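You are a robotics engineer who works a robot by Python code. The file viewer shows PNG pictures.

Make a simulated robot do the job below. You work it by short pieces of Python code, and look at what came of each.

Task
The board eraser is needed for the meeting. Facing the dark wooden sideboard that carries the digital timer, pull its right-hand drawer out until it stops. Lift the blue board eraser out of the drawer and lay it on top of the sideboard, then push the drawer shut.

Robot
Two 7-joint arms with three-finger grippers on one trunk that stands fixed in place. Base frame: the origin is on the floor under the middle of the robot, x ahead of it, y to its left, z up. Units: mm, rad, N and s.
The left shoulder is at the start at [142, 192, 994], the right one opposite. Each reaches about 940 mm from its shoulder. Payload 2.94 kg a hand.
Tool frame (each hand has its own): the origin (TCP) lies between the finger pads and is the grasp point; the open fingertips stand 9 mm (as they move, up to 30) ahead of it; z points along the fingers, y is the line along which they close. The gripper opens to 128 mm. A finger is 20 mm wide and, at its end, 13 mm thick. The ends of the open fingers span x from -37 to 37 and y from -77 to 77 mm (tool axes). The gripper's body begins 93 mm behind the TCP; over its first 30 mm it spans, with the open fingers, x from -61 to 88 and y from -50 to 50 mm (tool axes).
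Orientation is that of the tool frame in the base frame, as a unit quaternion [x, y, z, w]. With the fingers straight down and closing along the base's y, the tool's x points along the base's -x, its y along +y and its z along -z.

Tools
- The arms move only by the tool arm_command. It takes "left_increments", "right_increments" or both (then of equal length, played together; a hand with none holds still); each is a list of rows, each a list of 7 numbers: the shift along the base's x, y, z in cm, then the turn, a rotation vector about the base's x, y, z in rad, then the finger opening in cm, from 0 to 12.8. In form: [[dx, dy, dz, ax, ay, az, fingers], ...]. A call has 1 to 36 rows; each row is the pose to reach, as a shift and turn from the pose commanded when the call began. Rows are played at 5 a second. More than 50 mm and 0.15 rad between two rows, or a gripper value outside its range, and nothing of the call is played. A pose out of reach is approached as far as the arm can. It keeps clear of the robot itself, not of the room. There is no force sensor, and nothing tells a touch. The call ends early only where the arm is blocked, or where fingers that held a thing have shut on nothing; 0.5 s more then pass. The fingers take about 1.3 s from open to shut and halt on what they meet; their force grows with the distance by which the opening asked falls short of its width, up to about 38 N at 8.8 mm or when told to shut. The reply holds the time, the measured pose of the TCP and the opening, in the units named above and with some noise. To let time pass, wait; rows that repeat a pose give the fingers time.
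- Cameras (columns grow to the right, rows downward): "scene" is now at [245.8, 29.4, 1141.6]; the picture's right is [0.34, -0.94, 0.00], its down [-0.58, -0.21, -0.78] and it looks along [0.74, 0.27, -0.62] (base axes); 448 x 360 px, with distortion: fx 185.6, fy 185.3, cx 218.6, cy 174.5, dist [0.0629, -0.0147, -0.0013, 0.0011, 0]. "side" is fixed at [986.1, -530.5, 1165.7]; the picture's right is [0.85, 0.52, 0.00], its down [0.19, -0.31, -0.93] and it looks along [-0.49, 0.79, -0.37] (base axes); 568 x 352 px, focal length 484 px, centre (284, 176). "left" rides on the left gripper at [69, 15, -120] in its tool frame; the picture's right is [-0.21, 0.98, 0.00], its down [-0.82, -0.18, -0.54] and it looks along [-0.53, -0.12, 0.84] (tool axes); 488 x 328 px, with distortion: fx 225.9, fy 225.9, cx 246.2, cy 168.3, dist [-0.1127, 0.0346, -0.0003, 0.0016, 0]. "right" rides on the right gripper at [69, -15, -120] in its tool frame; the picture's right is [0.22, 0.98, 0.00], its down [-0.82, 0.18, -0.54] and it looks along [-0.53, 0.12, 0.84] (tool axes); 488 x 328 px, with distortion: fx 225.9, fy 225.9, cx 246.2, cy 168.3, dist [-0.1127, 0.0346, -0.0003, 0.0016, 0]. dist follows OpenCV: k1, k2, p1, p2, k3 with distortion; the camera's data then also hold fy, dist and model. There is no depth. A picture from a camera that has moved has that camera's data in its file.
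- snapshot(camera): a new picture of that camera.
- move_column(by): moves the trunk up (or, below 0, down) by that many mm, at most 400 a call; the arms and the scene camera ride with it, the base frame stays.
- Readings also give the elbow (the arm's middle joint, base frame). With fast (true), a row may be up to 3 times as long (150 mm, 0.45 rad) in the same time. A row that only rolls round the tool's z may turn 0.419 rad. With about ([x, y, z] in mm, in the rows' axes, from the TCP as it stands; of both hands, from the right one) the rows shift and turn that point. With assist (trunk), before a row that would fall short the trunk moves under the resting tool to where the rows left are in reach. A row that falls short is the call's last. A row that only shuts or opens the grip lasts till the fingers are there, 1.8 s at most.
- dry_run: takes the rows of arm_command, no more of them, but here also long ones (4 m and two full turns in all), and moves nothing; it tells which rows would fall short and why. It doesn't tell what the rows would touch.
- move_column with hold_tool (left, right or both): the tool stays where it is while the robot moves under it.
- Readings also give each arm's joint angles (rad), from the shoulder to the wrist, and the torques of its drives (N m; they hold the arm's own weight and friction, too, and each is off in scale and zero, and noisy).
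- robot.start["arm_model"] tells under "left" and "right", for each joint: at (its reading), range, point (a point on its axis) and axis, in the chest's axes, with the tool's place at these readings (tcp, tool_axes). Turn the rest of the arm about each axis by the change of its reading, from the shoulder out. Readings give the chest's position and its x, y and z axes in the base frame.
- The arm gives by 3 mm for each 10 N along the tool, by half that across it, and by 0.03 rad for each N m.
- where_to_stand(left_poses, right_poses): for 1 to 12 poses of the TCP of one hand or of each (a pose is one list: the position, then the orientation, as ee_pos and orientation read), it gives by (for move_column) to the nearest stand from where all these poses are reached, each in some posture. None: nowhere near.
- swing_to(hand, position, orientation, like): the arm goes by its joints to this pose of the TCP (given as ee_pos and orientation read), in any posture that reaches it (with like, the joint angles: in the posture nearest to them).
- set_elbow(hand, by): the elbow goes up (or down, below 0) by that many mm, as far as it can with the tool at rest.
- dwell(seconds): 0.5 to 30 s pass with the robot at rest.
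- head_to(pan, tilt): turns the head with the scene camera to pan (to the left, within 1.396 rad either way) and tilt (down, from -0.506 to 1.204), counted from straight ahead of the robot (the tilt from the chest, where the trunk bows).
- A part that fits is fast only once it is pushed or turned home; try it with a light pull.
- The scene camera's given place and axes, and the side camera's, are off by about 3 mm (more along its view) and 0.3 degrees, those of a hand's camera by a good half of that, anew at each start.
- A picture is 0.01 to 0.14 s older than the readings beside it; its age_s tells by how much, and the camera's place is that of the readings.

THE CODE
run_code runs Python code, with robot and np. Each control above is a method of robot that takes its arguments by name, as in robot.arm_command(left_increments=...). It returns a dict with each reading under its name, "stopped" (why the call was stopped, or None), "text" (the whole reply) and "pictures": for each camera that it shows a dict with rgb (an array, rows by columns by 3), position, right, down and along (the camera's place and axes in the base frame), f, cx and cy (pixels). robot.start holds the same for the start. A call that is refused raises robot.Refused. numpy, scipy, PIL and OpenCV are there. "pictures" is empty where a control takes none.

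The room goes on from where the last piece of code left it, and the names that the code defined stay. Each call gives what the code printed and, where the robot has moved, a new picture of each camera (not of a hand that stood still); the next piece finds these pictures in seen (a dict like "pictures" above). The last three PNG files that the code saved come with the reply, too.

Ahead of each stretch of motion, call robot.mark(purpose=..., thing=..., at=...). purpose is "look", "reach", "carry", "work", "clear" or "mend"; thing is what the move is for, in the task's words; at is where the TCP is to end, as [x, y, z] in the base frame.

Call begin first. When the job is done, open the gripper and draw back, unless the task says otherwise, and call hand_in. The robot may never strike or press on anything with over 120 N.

Request:
begin()

```text
The code runs in /workdir/runs/start0.
time_s: 0.0
left_ee_pos: [497.2, 313.5, 974.7]
left_orientation: [0.001, 1.0, 0.0, 0.0]
left_grip_width: 127.9
left_joint angles: [1.663, 1.71, -0.37, 1.984, 1.95, -2.011, 0.864]
left_joint torques: [12.51, 10.63, 9.33, -2.7, -0.06, -0.12, 0.17]
left_elbow: [279.3, 522.3, 1057.2]
right_ee_pos: [665.0, -123.9, 1014.7]
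right_orientation: [0.001, 1.0, 0.0, -0.001]
right_grip_width: 128.2
right_joint angles: [2.391, 1.066, -1.065, 1.386, -1.395, 2.011, -2.215]
right_joint torques: [27.14, 1.85, 12.99, -1.0, 0.03, -0.27, -0.3]
right_elbow: [458.5, -346.5, 1106.0]
trunk travel left (down, up): [-204.0, 343.0]
chest position: [95.4, 0.3, 1003.0]
chest axes: [[0.772, 0.0, -0.6357], [0.0, 1.0, 0.0], [0.6357, 0.0, 0.772]]
head pan, tilt: [0.347, 0.67]
at 0 s; pictures: scene, right, left, side
```

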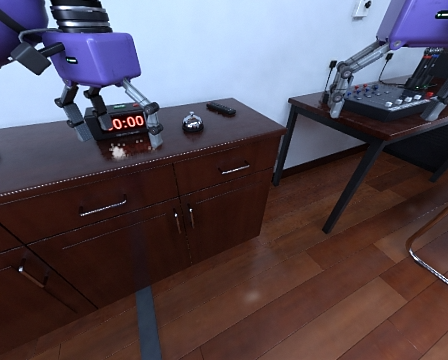

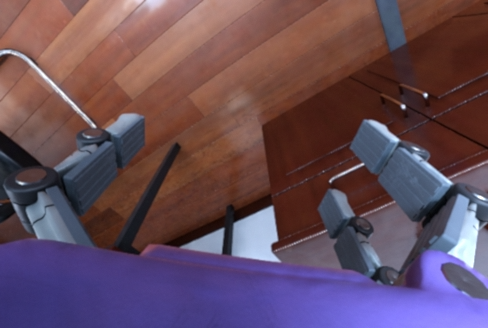

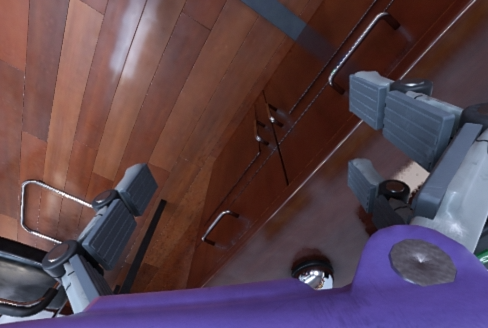

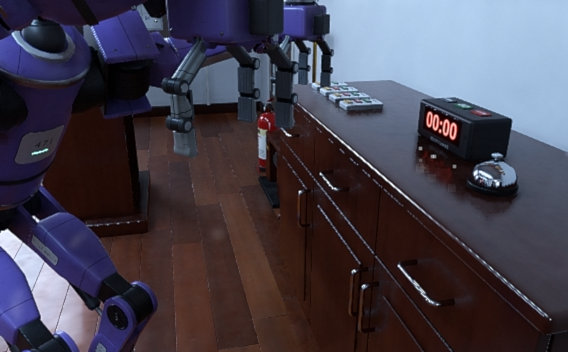

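```python
import cv2, json
from PIL import Image
S=robot.start
print(S.keys())
for k,p in S['pictures'].items():
    print(k,{a:(b if a!='rgb' else b.shape) for a,b in p.items()})
print(S['arm_model'])
def save(p,name,scale=3,crop=None,gamma=1.0):
    im=p['rgb'] if isinstance(p,dict) else p
    if crop: im=im[crop[1]:crop[3],crop[0]:crop[2]]
    im=cv2.resize(im,None,fx=scale,fy=scale,interpolation=cv2.INTER_CUBIC)
    if gamma!=1: im=(255*(im/255.)**gamma).astype(np.uint8)
    Image.fromarray(im).save(name)
save(S['pictures']['scene'],'a.png',3,gamma=0.7)
save(S['pictures']['side'],'b.png',3,gamma=0.7)
save(S['pictures']['left'],'c.png',3,gamma=0.7)
```

```text
dict_keys(['stopped', 'text', 'time_s', 'left_ee_pos', 'left_orientation', 'left_grip_width', 'left_joint angles', 'left_joint torques', 'left_elbow', 'right_ee_pos', 'right_orientation', 'right_grip_width', 'right_joint angles', 'right_joint torques', 'right_elbow', 'trunk travel left (down, up)', 'chest position', 'chest axes', 'head pan, tilt', 'pictures', 'arm_model'])
scene {'position': array([ 245.8,   29.4, 1141.6]), 'right': array([ 0.3412, -0.94  ,  0.    ]), 'down': array([-0.5844, -0.2121, -0.7832]), 'along': array([ 0.7362,  0.2672, -0.6217]), 'f': 185.6, 'cx': 218.6, 'cy': 174.5, 'fy': 185.3, 'dist': array([ 0.0629, -0.0147, -0.0013,  0.0011,  0.    ]), 'model': 'radial', 'age_s': 0.046, 'rgb': (360, 448, 3)}
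right {'position': array([ 597.8, -136.6, 1135.6]), 'right': array([-2.141e-01,  9.769e-01,  7.000e-04]), 'down': array([0.8225, 0.1798, 0.5396]), 'along': array([ 0.527 ,  0.1161, -0.8419]), 'f': 225.9, 'cx': 246.2, 'cy': 168.3, 'fy': 225.9, 'dist': array([-0.1127,  0.0346, -0.0003,  0.0016,  0.    ]), 'model': 'radial', 'age_s': 0.026, 'rgb': (328, 488, 3)}
left {'position': array([ 428.6,  328.3, 1093.7]), 'right': array([ 2.158e-01,  9.764e-01, -6.000e-04]), 'down': array([ 0.8208, -0.1811,  0.5418]), 'along': array([ 0.5289, -0.1175, -0.8405]), 'f': 225.9, 'cx': 246.2, 'cy': 168.3, 'fy': 225.9, 'dist': array([-0.1127,  0.0346, -0.0003,  0.0016,  0.    ]), 'model': 'radial', 'age_s': 0.021, 'rgb': (328, 488, 3)}
side {'position': array([ 986.1, -530.5, 1165.7]), 'right': array([0.8525, 0.5228, 0.    ]), 'down': array([ 0.1921, -0.3133, -0.93  ]), 'along': array([-0.4862,  0.7928, -0.3675]), 'f': 483.6, 'cx': 284.0, 'cy': 176.0, 'age_s': 0.041, 'rgb': (352, 568, 3)}
{'left': {'at': [1.6626, 1.71095, -0.37001, 1.98531, 1.94971, -2.0101, 0.86429], 'range': [[-1.15192, 2.96706], [-0.40143, 2.56563], [-2.56563, 2.56563], [0.03491, 2.51327], [-2.86234, 2.86234], [-2.00713, 2.00713], [-3.00197, 3.00197]], 'point': [[20.0, 125.6, 0.0], [41.5, 191.6, 22.5], [58.8, 294.1, 55.9], [107.6, 522.8, 161.9], [135.3, 471.3, 257.5], [177.1, 314.1, 417.8], [212.1, 314.1, 375.4]], 'axis': [[0.0, -0.9553, -0.2955], [-0.0917, -0.2943, 0.9513], [-0.1585, -0.9388, -0.3057], [0.9497, -0.0603, -0.3072], [-0.1833, 0.6884, -0.7018], [-0.5871, -0.6492, -0.4835], [-0.6357, -0.0001, 0.7719]], 'slides': [False, False, False, False, False, False, False], 'tcp': [328.4, 314.1, 234.1], 'tool_axes': [[-0.7719, -0.0001, -0.6357], [-0.0001, 1.0, 0.0], [0.6357, 0.0001, -0.7719]]}, 'right': {'at': [2.39075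, 1.0664, -1.065, 1.38562, -1.39434, 2.00992, -2.21412], 'range': [[-1.15192, 2.96706], [-0.40143, 2.56563], [-2.56563, 2.56563], [0.03491, 2.51327], [-2.86234, 2.86234], [-2.00713, 2.00713], [-3.00197, 3.00197]], 'point': [[20.0, -125.6, 0.0], [34.7, -187.6, 35.7], [88.4, -242.9, 113.0], [215.5, -346.1, 310.7], [246.3, -288.7, 401.8], [280.4, -123.4, 555.8], [315.4, -123.4, 513.4]], 'axis': [[0.0, -0.9553, 0.2955], [0.7311, -0.2016, -0.6518], [0.4915, -0.507, 0.7081], [-0.8688, -0.2296, 0.4386], [0.1492, 0.7233, 0.6742], [-0.6173, 0.6008, -0.5079], [0.6357, 0.0006, -0.7719]], 'slides': [False, False, False, False, False, False, False], 'tcp': [431.7, -123.3, 372.1], 'tool_axes': [[-0.7719, 0.0013, -0.6357], [0.0006, 1.0, 0.0012], [0.6357, 0.0006, -0.7719]]}}
at 0 s; pictures: a.png, b.png, c.png
```

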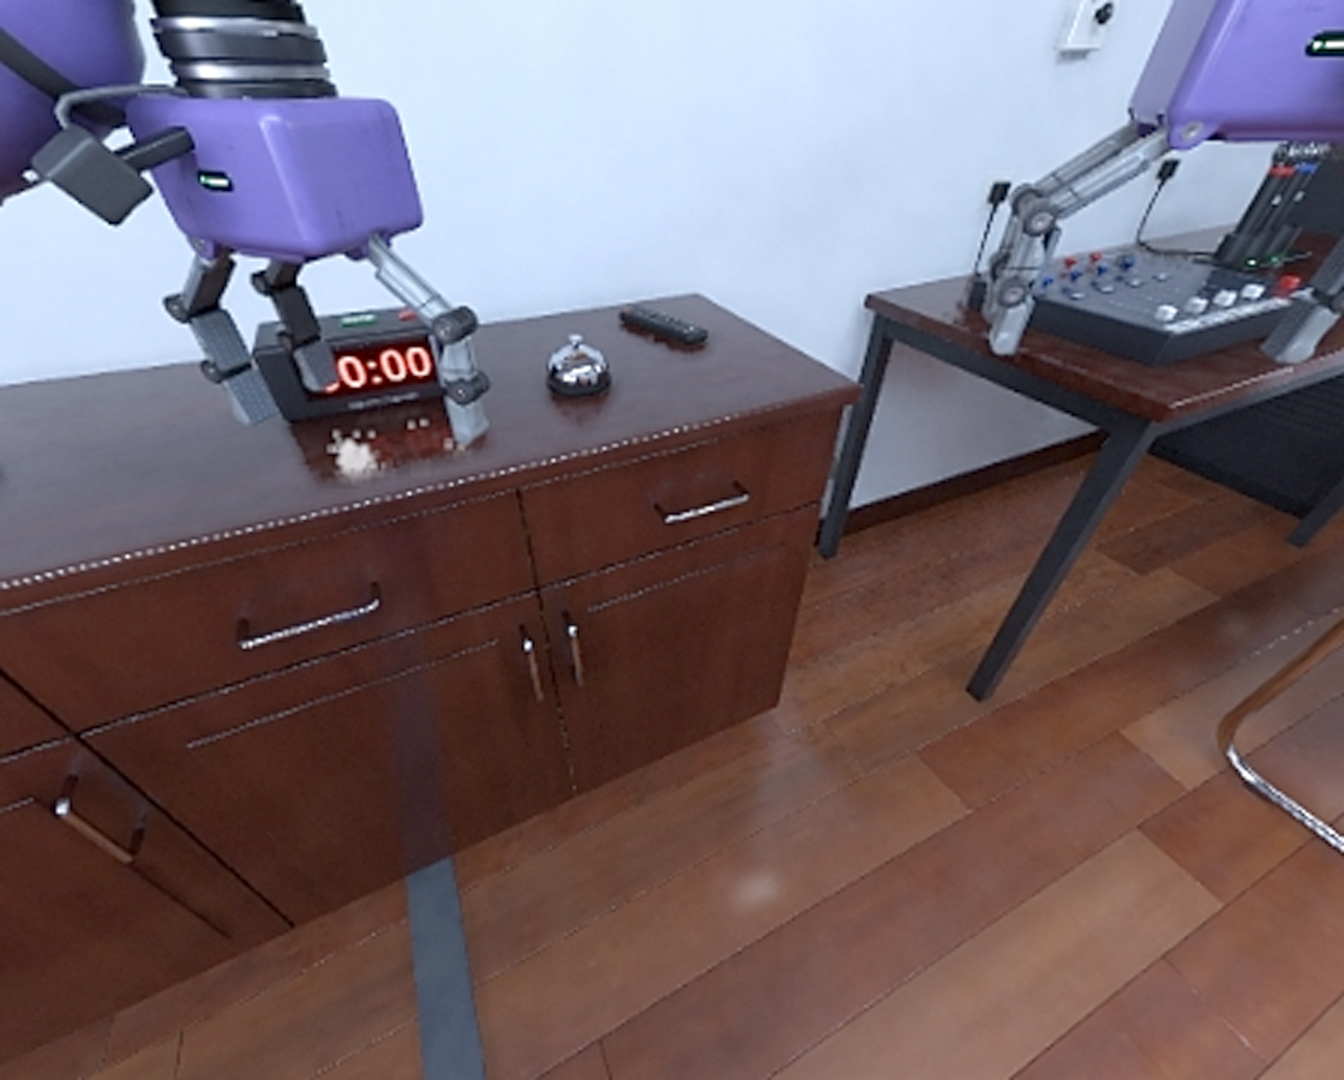

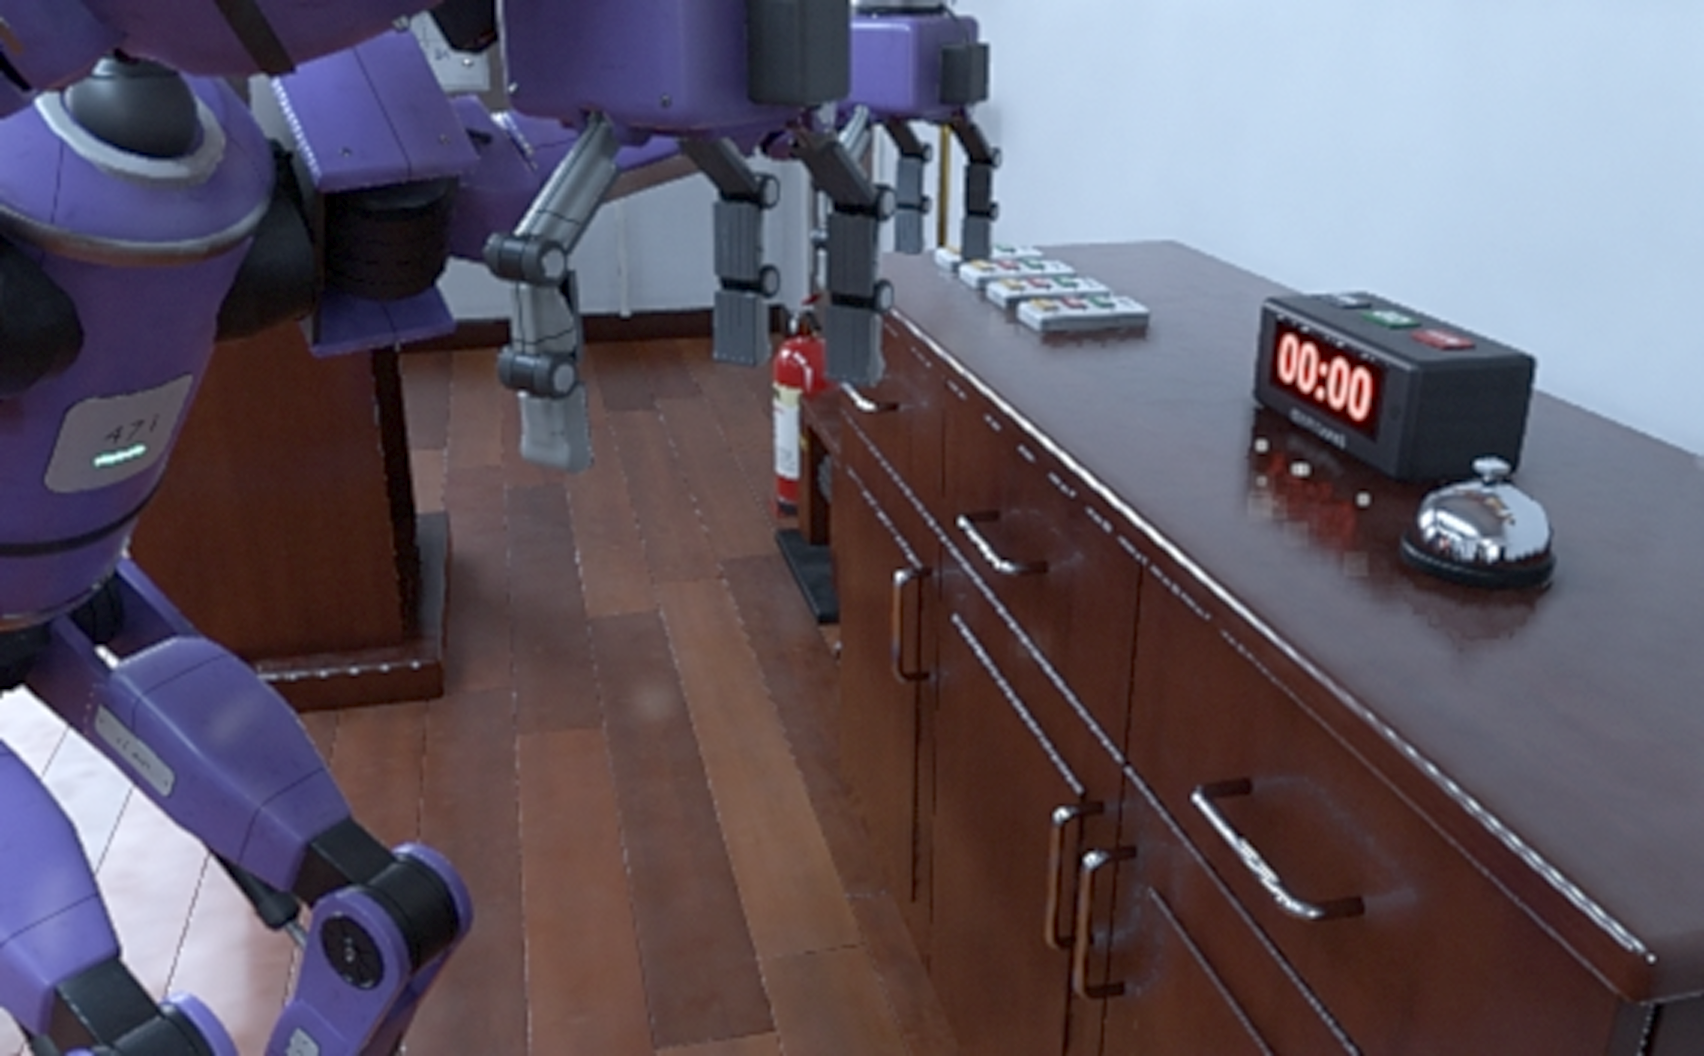

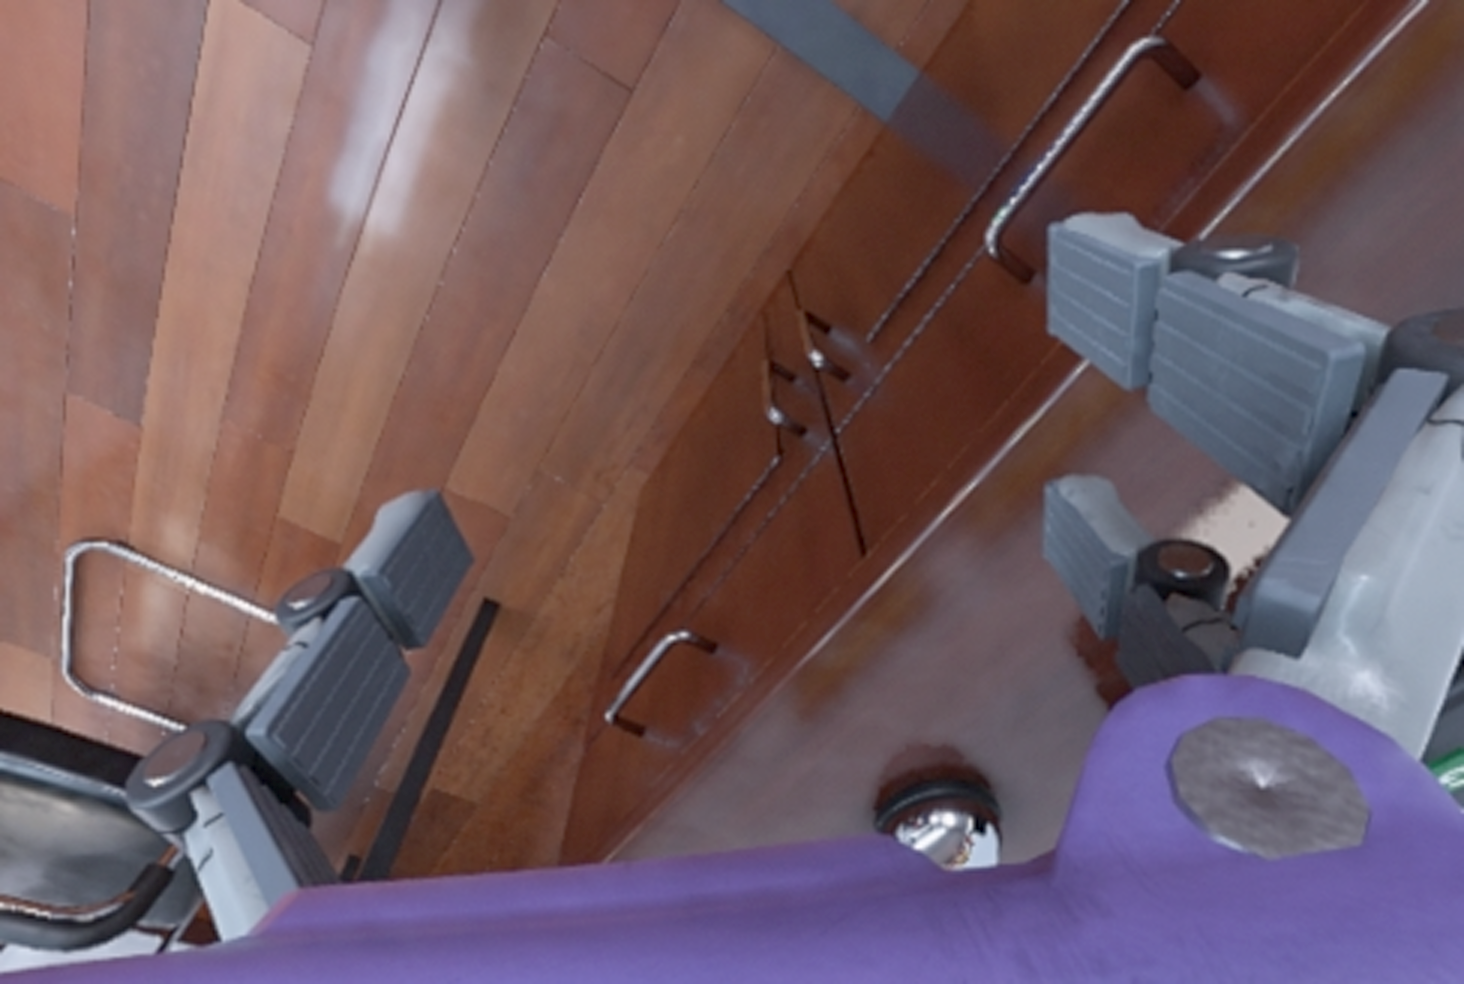

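```python
from scipy.spatial.transform import Rotation as Rot
from scipy.optimize import least_squares
def Kd(p):
    K=np.array([[p['f'],0,p['cx']],[0,p.get('fy',p['f']),p['cy']],[0,0,1.]])
    return K,np.array(p.get('dist',np.zeros(5)),float)
def Rc(p):
    R=np.array([p['right'],p['down'],p['along']]).T
    u,s,vt=np.linalg.svd(R); return u@vt
def ray(p,uv):
    K,d=Kd(p)
    x=cv2.undistortPointsIter(np.array([[uv]],float),K,d,None,None,(cv2.TERM_CRITERIA_COUNT|cv2.TERM_CRITERIA_EPS,100,1e-9))[0,0]
    v=Rc(p)@np.array([x[0],x[1],1]); return np.array(p['position'],float),v/np.linalg.norm(v)
def proj(p,X):
    K,d=Kd(p); X=np.atleast_2d(np.array(X,float))
    Y=(X-p['position'])@Rc(p)
    return cv2.projectPoints(Y,np.zeros(3),np.zeros(3),K,d)[0][:,0,:]
def tri(obs):
    A=np.zeros((3,3));b=np.zeros(3)
    for p,uv in obs:
        o,v=ray(p,uv);M=np.eye(3)-np.outer(v,v);A+=M;b+=M@o
    X=np.linalg.solve(A,b)
    r=least_squares(lambda X:np.concatenate([proj(p,X)[0]-uv for p,uv in obs]),X)
    return r.x.round(1),r.fun.round(1)
def onz(p,uv,z):
    o,v=ray(p,uv);return o+v*(z-o[2])/v[2]
def onplane(p,uv,P0,n):
    o,v=ray(p,uv);return o+v*((np.array(P0)-o)@n)/(v@n)
def grid(p,name,crop,scale=8,gamma=0.7,step=10,pts=None):
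    im=p['rgb'][crop[1]:crop[3],crop[0]:crop[2]]
    im=cv2.resize(im,None,fx=scale,fy=scale,interpolation=cv2.INTER_CUBIC)
    im=np.ascontiguousarray((255*(im/255.)**gamma).astype(np.uint8))
    for u in range((crop[0]//step+1)*step,crop[2],step):
        x=int((u-crop[0]+.5)*scale); cv2.line(im,(x,0),(x,10),(0,255,0),1); cv2.putText(im,str(u),(x-12,22),0,0.4,(0,255,0),1)
        for v in range((crop[1]//step+1)*step,crop[3],step):
            y=int((v-crop[1]+.5)*scale); cv2.circle(im,(x,y),1,(0,255,0),-1)
    for v in range((crop[1]//step+1)*step,crop[3],step):
        y=int((v-crop[1]+.5)*scale); cv2.line(im,(0,y),(10,y),(0,255,0),1); cv2.putText(im,str(v),(12,y+4),0,0.4,(0,255,0),1)
    if pts is not None:
        for uv in proj(p,pts):
            cv2.circle(im,(int((uv[0]-crop[0]+.5)*scale),int((uv[1]-crop[1]+.5)*scale)),3,(0,255,255),1)
    Image.fromarray(im).save(name)
P0=S['pictures']
grid(P0['scene'],'a.png',(165,115,295,215))
grid(P0['side'],'b.png',(360,230,490,330))
grid(P0['left'],'c.png',(170,180,300,290))
```

```text
at 0 s; pictures: a.png, b.png, c.png
```

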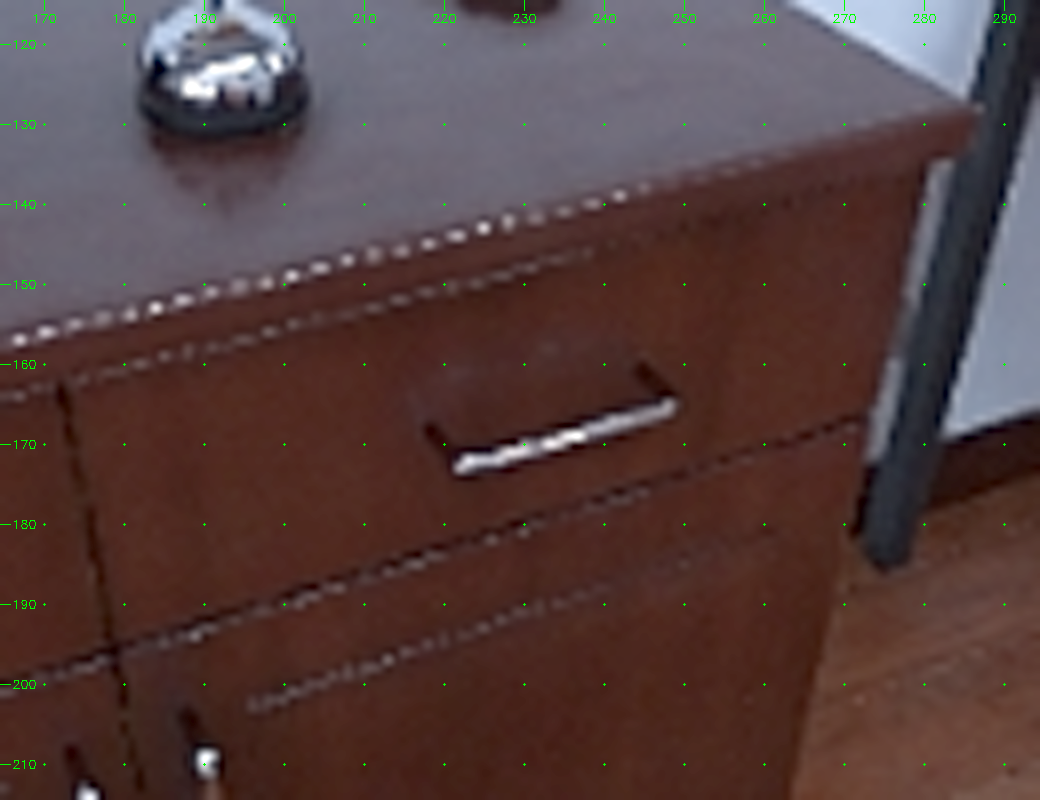

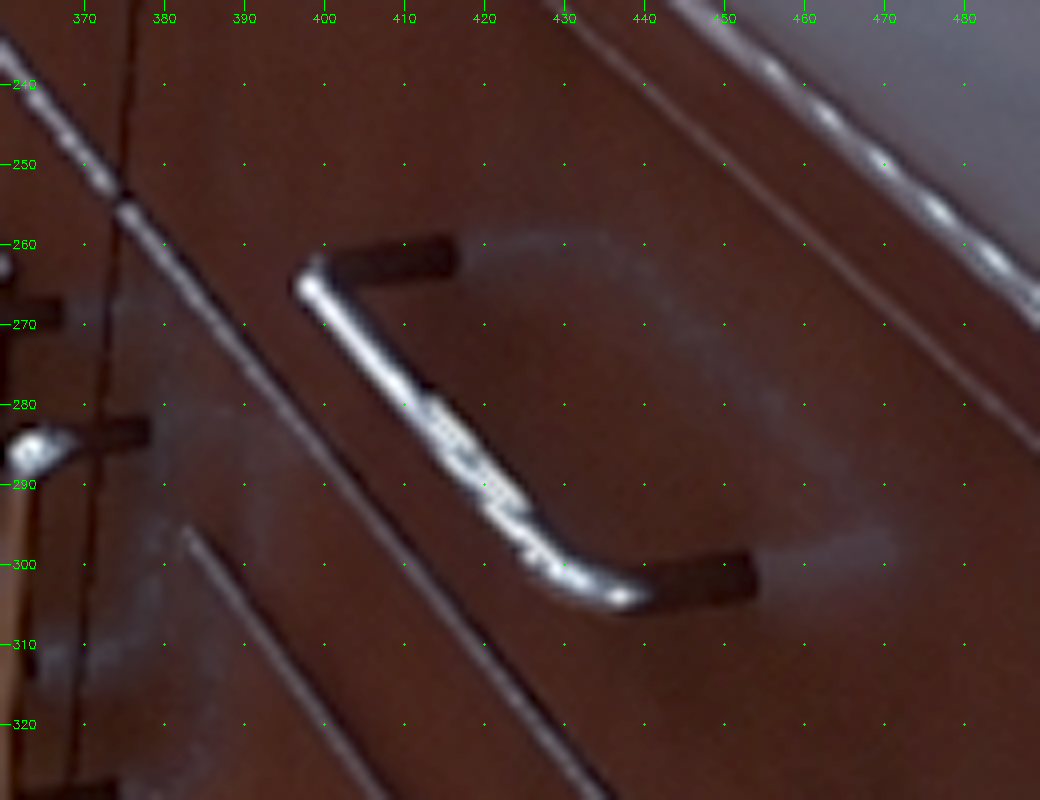

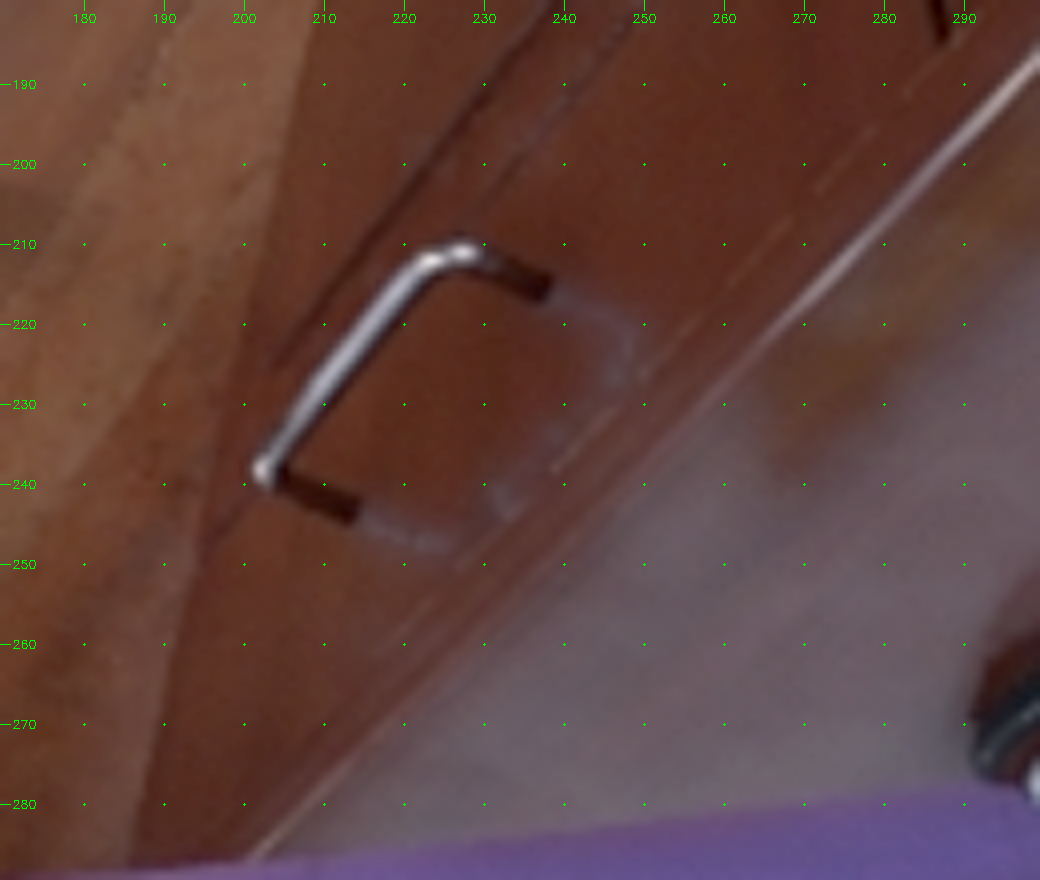

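```python
sc,sd,lf,rt=P0['scene'],P0['side'],P0['left'],P0['right']
print('postL',tri([(sc,(218.3,168)),(sd,(416.3,261.3)),(lf,(237.8,215.8))]))
print('postR',tri([(sc,(244.5,160.8)),(sd,(453.8,301.3)),(lf,(214,243.6))]))
print('cornerL',tri([(sc,(221.8,173)),(sd,(396.5,263.7)),(lf,(224.5,209.5))]))
print('cornerR',tri([(sc,(249.3,165)),(sd,(432.5,304.5)),(lf,(201.8,238.5))]))
print('gap bottom',tri([(sc,(179,196)),(sd,(374.5,254.5)),(lf,(277.5,145.5))]))
print('mid postL',tri([(sc,(242/3-.33,622/3-.33)),(sd,(997/3-.33,516/3-.33)),(lf,(1192/3-.33,82/3-.33))]))
print('mid postR',tri([(sc,(376/3-.33,585/3-.33)),(sd,(1046/3-.33,567/3-.33)),(lf,(1029/3-.33,277/3-.33))]))
print('top corner',tri([(sc,(286.5,128.5)),(sd,(1652/3-.33,958/3-.33))]))
print('bell top',tri([(sc,(576/3-.33,338/3-.33)),(sd,(1491/3-.33,464/3-.33))]))
grid(rt,'a.png',(250,100,450,270),6)
grid(sd,'b.png',(400,150,568,352),6)
grid(sc,'c.png',(60,80,300,200),5)
```

```text
postL (array([797.3, 227.4, 708.4]), array([ 0.8,  0.1, -0.1, -0.1,  0.5, -0. ]))
postR (array([882.9, 142.3, 708.5]), array([ 1. , -0.1, -0.1, -0.1,  0.6, -0.2]))
cornerL (array([770.1, 202.1, 708.5]), array([ 1.2,  0.5,  0.2, -0.4,  0.4, -0.3]))
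cornerR (array([857. , 116.9, 708.7]), array([ 0.9,  0.3, -0. , -0.2,  0.5, -0.1]))
gap bottom (array([677.5, 347.7, 624.3]), array([ 0.6,  0.4,  0.2, -0.3,  0.1, -0.2]))
mid postL (array([470.1, 555.4, 705.9]), array([ 0. , -0. ,  0.3, -0.1, -0.1, -0.2]))
mid postR (array([555.7, 469.1, 706.9]), array([-0.3, -0.1, -0. ,  0.1, -0.1,  0.1]))
top corner (array([1008.2,   12.8,  812.6]), array([ 0.2,  0.5,  0.1, -0.1]))
bell top (array([881.8, 371. , 882.1]), array([-0.1, -0.3, -0.1,  0.2]))
at 0 s; pictures: a.png, b.png, c.png
```

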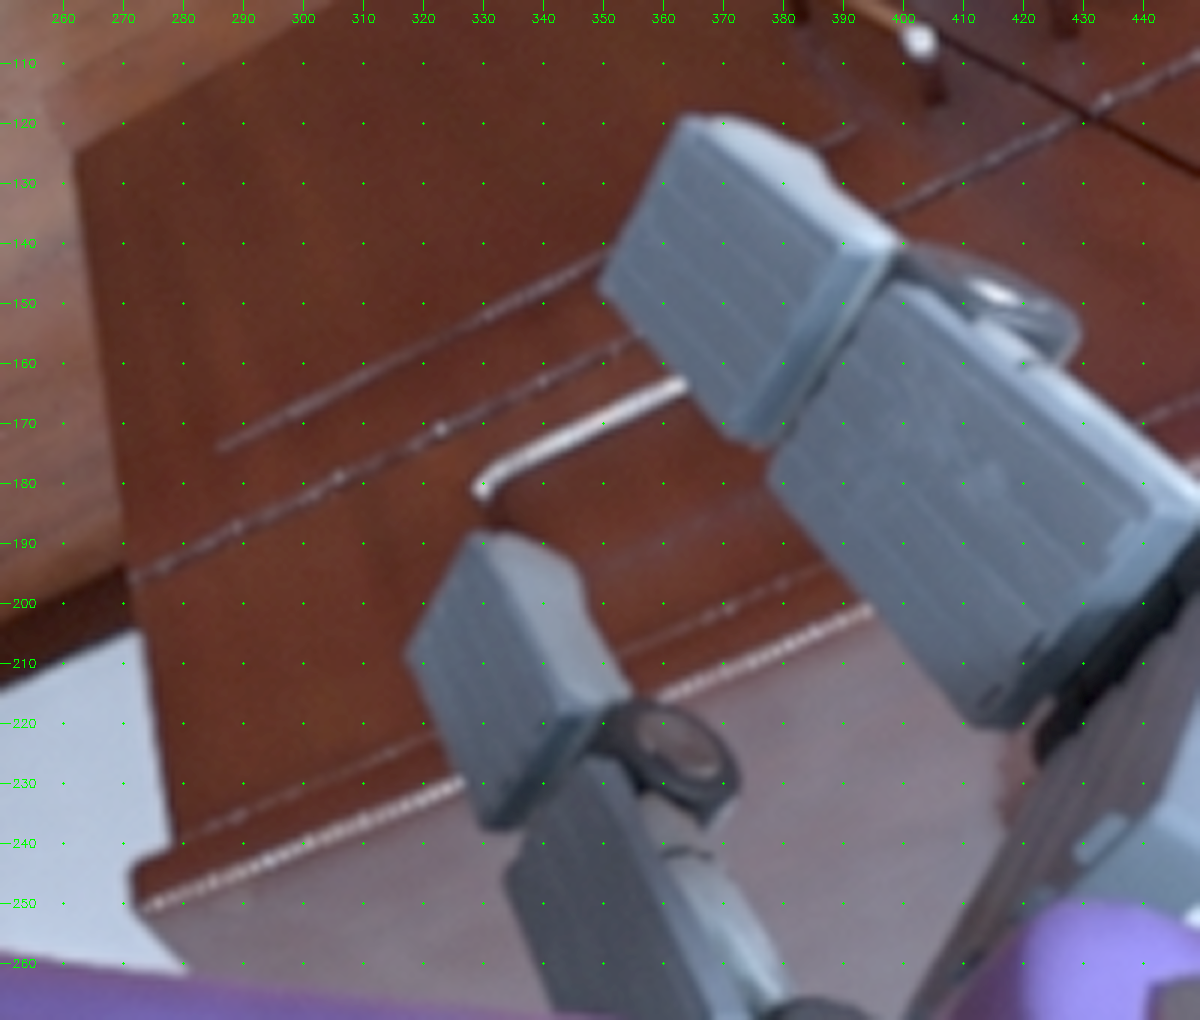

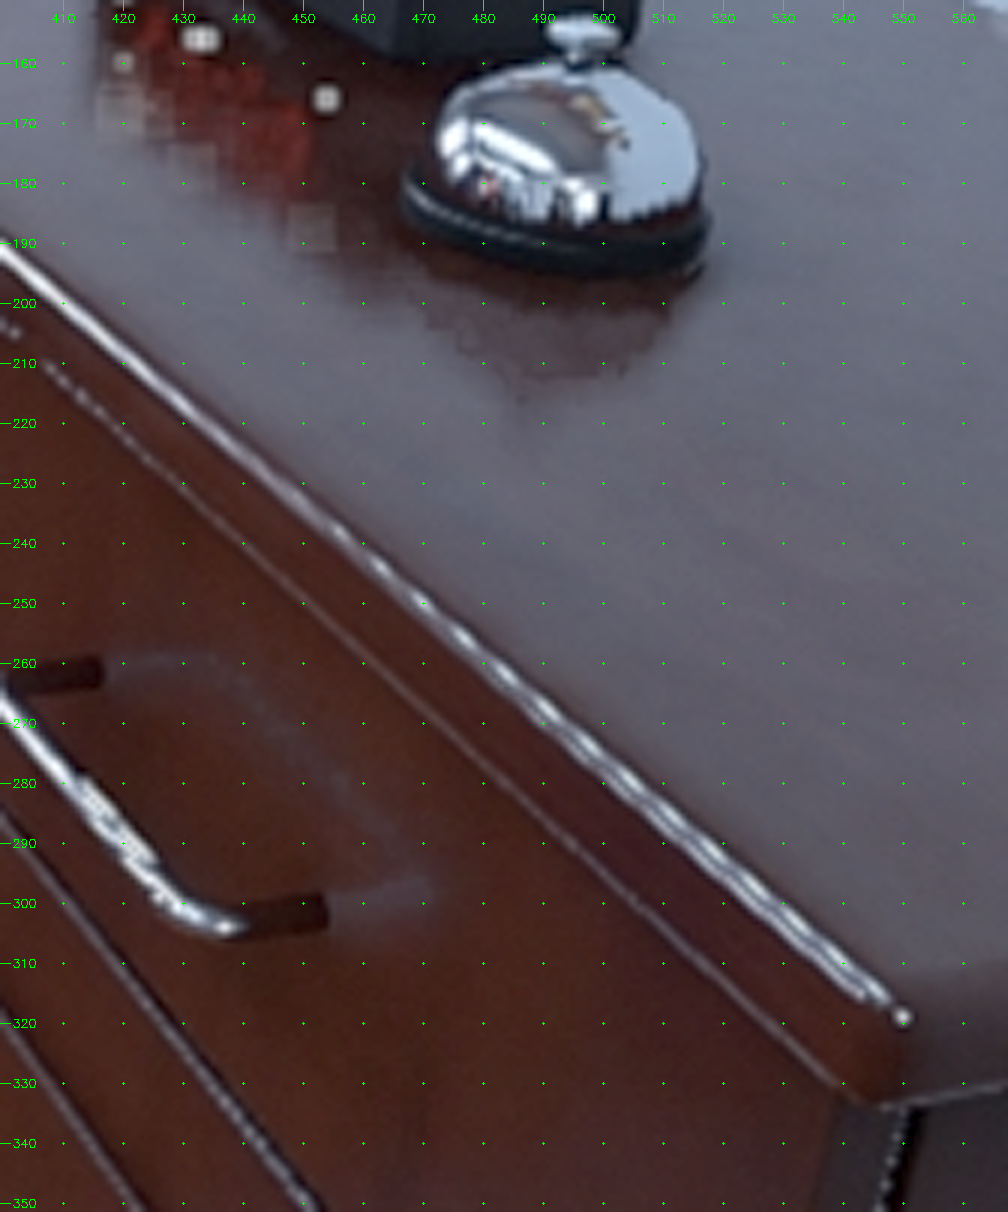

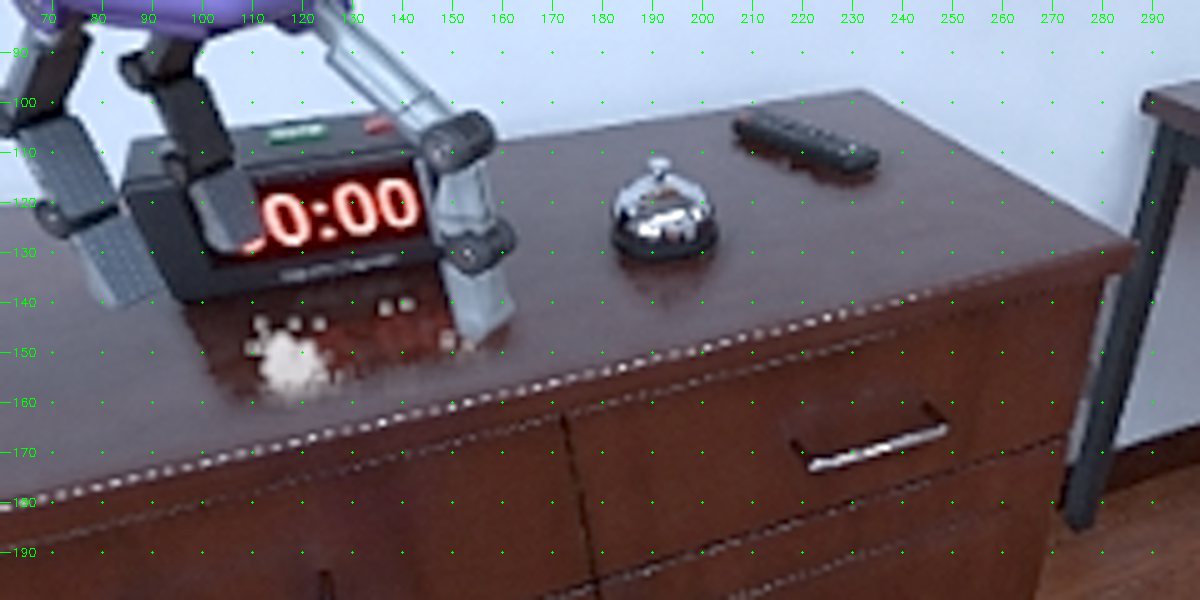

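```python
O=np.array([840.1,184.85,0]); U=np.array([1,-1,0])/2**.5; N=np.array([1,1,0])/2**.5; Z=np.array([0,0,1.])
def W(u,n,z): return O+U*u+N*n+Z*z
def L(X): X=np.array(X,float)-O; return np.array([X@U,X@N,X@Z]).T.round(1)
print('top corner',tri([(sc,(286.5,128.5)),(sd,(550,319)),(rt,(272,251))]))
for nm,uv in dict(backR=(232,97.5),rem1=(207,107),rem2=(234,114),bell=(192.5,126),timerL=(96,140),timerR=(148,131)).items(): print(nm,onz(sc,uv,815).round(),L(onz(sc,uv,815)))
for uv in [(400,190),(470,250),(540,311)]: print('edge',L(onz(sd,uv,813)))
for uv in [(340,110),(383,108)]: print('cards',L(onz(sd,uv,815)))
print('table foot',onz(sc,(326,232),0),onz(sc,(275,185),0),'top',onz(sc,(388,136),750),onz(sc,(289,99),750))
print(L([813.5,159.5,708.6]))
def pose(r,h): return np.array(r[h+'_ee_pos'],float),Rot.from_quat(r[h+'_orientation'])
def frame(z,y):
    z=np.array(z,float);z/=np.linalg.norm(z);y=np.array(y,float);y=y-z*(y@z);y/=np.linalg.norm(y)
    return Rot.from_matrix(np.array([np.cross(y,z),y,z]).T)
def row(p0,R0,p,R,g): return list((np.array(p)-p0)/10)+list((R*R0.inv()).as_rotvec())+[g/10]
p0,R0=pose(S,'right')
for pitch in (0,15,30):
    a=np.radians(pitch); Rg=frame(N*np.cos(a)-Z*np.sin(a),Z)
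    rows=[row(p0,R0,W(0,-140,720),Rg,60),row(p0,R0,W(0,-45,708),Rg,60),row(p0,R0,W(0,-245,708),Rg,60),row(p0,R0,W(0,-395,708),Rg,60)]
    r=robot.dry_run(right_increments=rows); print(pitch,r['text'])
```

```text
top corner (array([1007.8,   13.5,  811.8]), array([-0. ,  0.7, -0.1, -0. , -0. ,  0.5]))
backR [1334.  342.  815.] [238.2 460.6 815. ]
rem1 [1138.  417.  815.] [ 46.4 374.4 815. ]
rem2 [1092.  259.  815.] [125.6 230.3 815. ]
bell [903. 384. 815.] [-96.7 185.  815. ]
timerL [669. 650. 815.] [-450.1  208.3  815. ]
timerR [797. 527. 815.] [-271.9  211.5  815. ]
edge [-140.4   -2.4  813. ]
edge [ 83.3  -2.9 813. ]
edge [225.9  -4.6 813. ]
cards [-741.    94.6  815. ]
cards [-734.4  231.3  815. ]
table foot [1243.90201972 -406.29951573    0.        ] [1627.95026157  -19.45747918    0.        ] top [1211.17280232 -400.48175333  750.        ] [1635.67345156   32.48541585  750.        ]
[ -0.9 -36.7 708.6]
0 every row is in reach
15 every row is in reach
30 every row is in reach
at 0 s; pictures: scene, side
```

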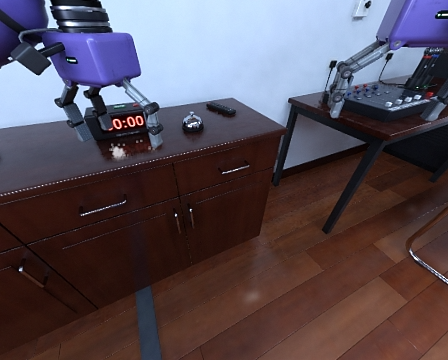

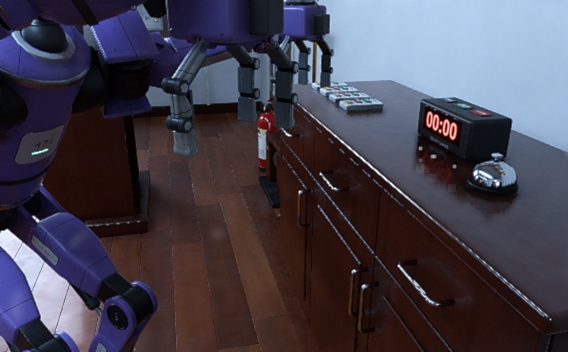

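```python
pl,Rl=pose(S,'left')
for u in (-150,0,150):
  for n in (-80,-200):
    for nm,y in (('N',N),('-U',-U)):
        Rg=frame(-Z,y)
        rows=[row(pl,Rl,W(u,n,860),Rg,90),row(pl,Rl,W(u,n,670),Rg,90),row(pl,Rl,W(u,n,880),Rg,90),row(pl,Rl,W(-220,80,845),Rg,90)]
        r=robot.dry_run(left_increments=rows); print(u,n,nm,r['text'])
def fk(h,q,r):
    m=S['arm_model'][h]; T=np.eye(4); pts=[]
    for i in range(7):
        P=np.array(m['point'][i]);a=np.array(m['axis'][i])
        pts.append(T[:3,:3]@P+T[:3,3])
        R=Rot.from_rotvec(a/np.linalg.norm(a)*(q[i]-m['at'][i])).as_matrix()
        M=np.eye(4);M[:3,:3]=R;M[:3,3]=P-R@P;T=T@M
    pts.append(T[:3,:3]@np.array(m['tcp'])+T[:3,3])
    C=np.array(r['chest axes']).T
    return np.array(pts)@C.T+np.array(r['chest position']), C@T[:3,:3]@np.array(m['tool_axes']).T
print(fk('right',S['right_joint angles'],S))
print(fk('left',S['left_joint angles'],S))
```

```text
-150 -80 N every row is in reach
-150 -80 -U every row is in reach
-150 -200 N every row is in reach
-150 -200 -U every row is in reach
0 -80 N left hand would fall short: row 1, 3 (row 1: the arm would meet the robot's body; short by 11.0 mm and 0.017 rad; another posture of the arm reaches the last pose; with assist the robot looks for a place from which the rows are in reach)
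0 -80 -U left hand would fall short: row 3 (row 3: the arm would meet the robot's body; short by 9.0 mm and 0.0 rad; another posture of the arm reaches the last pose; with assist the robot looks for a place from which the rows are in reach)
0 -200 N every row is in reach
0 -200 -U every row is in reach
150 -80 N left hand would fall short: row 1, 2, 3, 4 (row 1: the arm would meet the robot's body; short by 228.0 mm and 0.349 rad; another posture of the arm reaches the last pose; with assist the robot looks for a place from which the rows are in reach)
150 -80 -U left hand would fall short: row 1, 2, 3, 4 (row 1: the arm would meet the robot's body; short by 228.0 mm and 0.349 rad; another posture of the arm reaches the last pose; with assist the robot looks for a place from which the rows are in reach)
150 -200 N left hand would fall short: row 1, 2, 3, 4 (row 1: the arm would meet the robot's body; short by 212.0 mm and 0.332 rad; another posture of the arm reaches the last pose; with assist the robot looks for a place from which the rows are in reach)
150 -200 -U left hand would fall short: row 1, 2, 3, 4 (row 1: the arm would meet the robot's body; short by 212.0 mm and 0.332 rad; another posture of the arm reaches the last pose; with assist the robot looks for a place from which the rows are in reach)
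(array([[ 110.84      , -125.3       ,  990.286     ],
       [ 144.88207492, -187.29891414, 1008.50682877],
       [ 235.4985992 , -242.55833507, 1034.06039779],
       [ 459.33214306, -345.65798176, 1105.92408885],
       [ 540.96459486, -288.18584357, 1156.68446857],
       [ 665.0343264 , -122.77293458, 1253.89875709],
       [ 665.10475527, -122.84900307, 1198.91651482],
       [ 665.07758072, -123.00238407, 1015.90103925]]), array([[-1.00002212e+00, -1.55682902e-04,  1.38001592e-04],
       [-8.17673898e-05,  1.00000054e+00, -7.84111950e-04],
       [-1.38717666e-04, -8.39338756e-04, -1.00002116e+00]]))
(array([[ 110.84      ,  125.9       ,  990.286     ],
       [ 141.74585651,  191.89745864,  993.99530002],
       [ 176.4188679 ,  294.37681111, 1008.726368  ],
       [ 281.66439103,  523.01759101, 1059.41411286],
       [ 363.83305259,  471.61113508, 1115.67745794],
       [ 498.04241496,  314.57095586, 1213.06383791],
       [ 498.06741552,  314.52830023, 1158.08152014],
       [ 497.88906334,  314.38629641,  975.06614759]]), array([[-1.00002106e+00,  8.07222180e-05, -6.87963254e-04],
       [ 5.83960972e-05,  9.99999748e-01, -6.75973366e-04],
       [ 6.87933933e-04, -7.12514051e-04, -1.00002083e+00]]))
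at 0 s; pictures: scene, side
```

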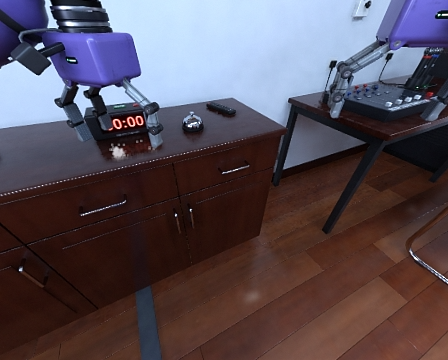

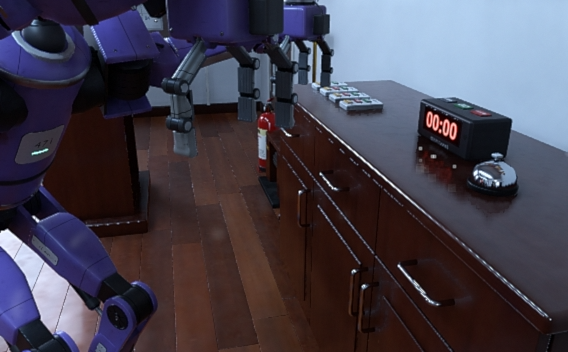

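```python
cmd={'left':(np.array(S['left_ee_pos']),Rot.from_quat(S['left_orientation']),128.),'right':(np.array(S['right_ee_pos']),Rot.from_quat(S['right_orientation']),128.)}
def ease(t): return t*t*(3-2*t)
def path(h,p1,R1=None,g1=None,n=None,ctrl=None,vmax=42,wmax=0.135,rs=(0,1),gs=(0,1)):
    p0,R0,g0=cmd[h]; R1=R0 if R1 is None else R1; g1=g0 if g1 is None else g1
    P=[p0]+[np.array(c,float) for c in (ctrl or [])]+[np.array(p1,float)]
    rv=(R1*R0.inv()).as_rotvec()
    def bez(s):
        Q=list(P)
        while len(Q)>1: Q=[a*(1-s)+b*s for a,b in zip(Q[:-1],Q[1:])]
        return Q[0]
    for k in ([n] if n else range(2,37)):
        ts=np.arange(1,k+1)/k
        rows=np.array([list((bez(ease(t))-p0)/10)+list(rv*ease(np.clip((t-rs[0])/(rs[1]-rs[0]),0,1)))+[(g0+(g1-g0)*np.clip((t-gs[0])/(gs[1]-gs[0]),0,1))/10] for t in ts])
        d=np.diff(np.vstack([np.zeros(7),rows]),axis=0)
        if np.linalg.norm(d[:,:3],axis=1).max()*10<=vmax and np.linalg.norm(d[:,3:6],axis=1).max()<=wmax: break
    return rows.tolist(),(np.array(p1,float),R1,g1)
log=[]
def go(h,*a,**k):
    rows,end=path(h,*a,**k)
    r=robot.arm_command(**{h+'_increments':rows}); cmd[h]=end; log.append(r)
    p,R=pose(r,h)
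    print(len(rows),'rows; stopped:',r['stopped'],'| L',L(p),'err',(p-end[0]).round(1),(R*end[1].inv()).as_rotvec().round(3),'grip',r[h+'_grip_width'],'t',r['time_s'])
    return r
Rh=frame(N,Z)
tgt=W(-1,-115,708.5)
rows,_=path('right',tgt,Rh,50,ctrl=[W(0,-230,730)],rs=(0,0.95),gs=(0.1,0.8))
d=robot.dry_run(right_increments=rows);print(len(rows),d['text'])
if 'every row' in d['text']:
    robot.mark(purpose='reach',thing='handle of the right-hand drawer',at=W(-1,-46,708.5).tolist())
    r=go('right',tgt,Rh,50,ctrl=[W(0,-230,730)],rs=(0,0.95),gs=(0.1,0.8)); print(r['text'])
```

```text
21 every row is in reach
21 rows; stopped: None | L [  -1.  -114.9  711.1] err [0.1 0.1 2.6] [ 0.    -0.003 -0.005] grip 49.8 t 4.5
time_s: 4.5
left_ee_pos: [497.1, 313.4, 974.9]
left_orientation: [0.001, 1.0, 0.0, 0.0]
left_grip_width: 127.9
left_joint angles: [1.662, 1.71, -0.37, 1.986, 1.95, -2.011, 0.864]
left_joint torques: [11.94, 10.91, 9.43, -2.8, -0.02, -0.05, 0.13]
left_elbow: [279.3, 522.3, 1057.2]
right_ee_pos: [758.2, 104.3, 711.1]
right_orientation: [0.271, 0.652, 0.653, 0.273]
right_grip_width: 49.8
right_joint angles: [1.171, 0.522, -0.574, 1.525, -2.583, 0.099, -1.504]
right_joint torques: [23.89, 1.46, 10.46, 8.11, -0.17, -2.38, -0.27]
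right_elbow: [339.5, -288.1, 699.7]
right joints allow a turn about the tool's z of: [4.712, -1.745]
trunk travel left (down, up): [-204.0, 343.0]
chest position: [95.3, 0.3, 1003.0]
chest axes: [[0.772, 0.0001, -0.6356], [0.0, 1.0, 0.0001], [0.6356, 0.0, 0.772]]
head pan, tilt: [0.347, 0.67]
at 5 s; pictures: scene, right, side
```

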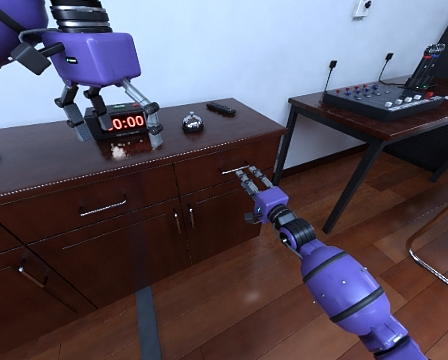

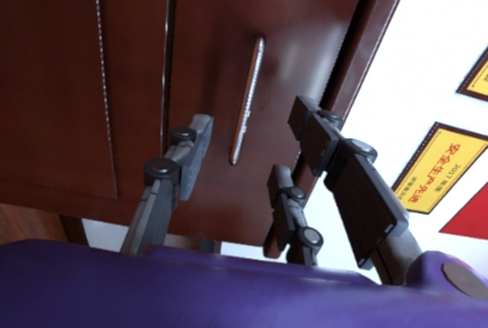

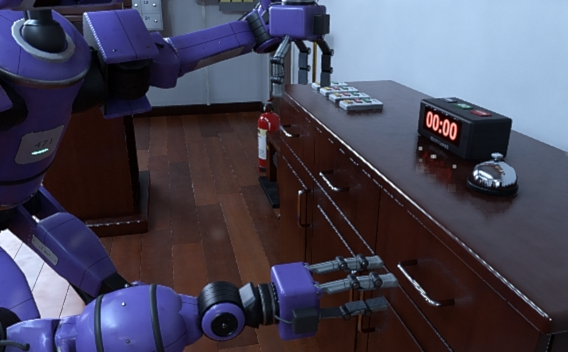

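```python
P1=dict(seen)
bar=[W(u,-37,708.5) for u in (-61,-40,-20,0,20,40,60)]+[W(-61,0,708.5),W(60,0,708.5)]
p,R=pose(r,'right')
tips=[p+R.apply([x,y,z]) for x,y in ((37,25),(17,25),(-17,25),(-37,25),(10,-25),(-10,-25)) for z in (0,28)]
grid(P1['right'],'a.png',(160,20,360,220),5,pts=bar+tips)
grid(P1['side'],'b.png',(300,230,470,340),7,pts=bar+tips)
```

```text
at 5 s; pictures: a.png, b.png
```

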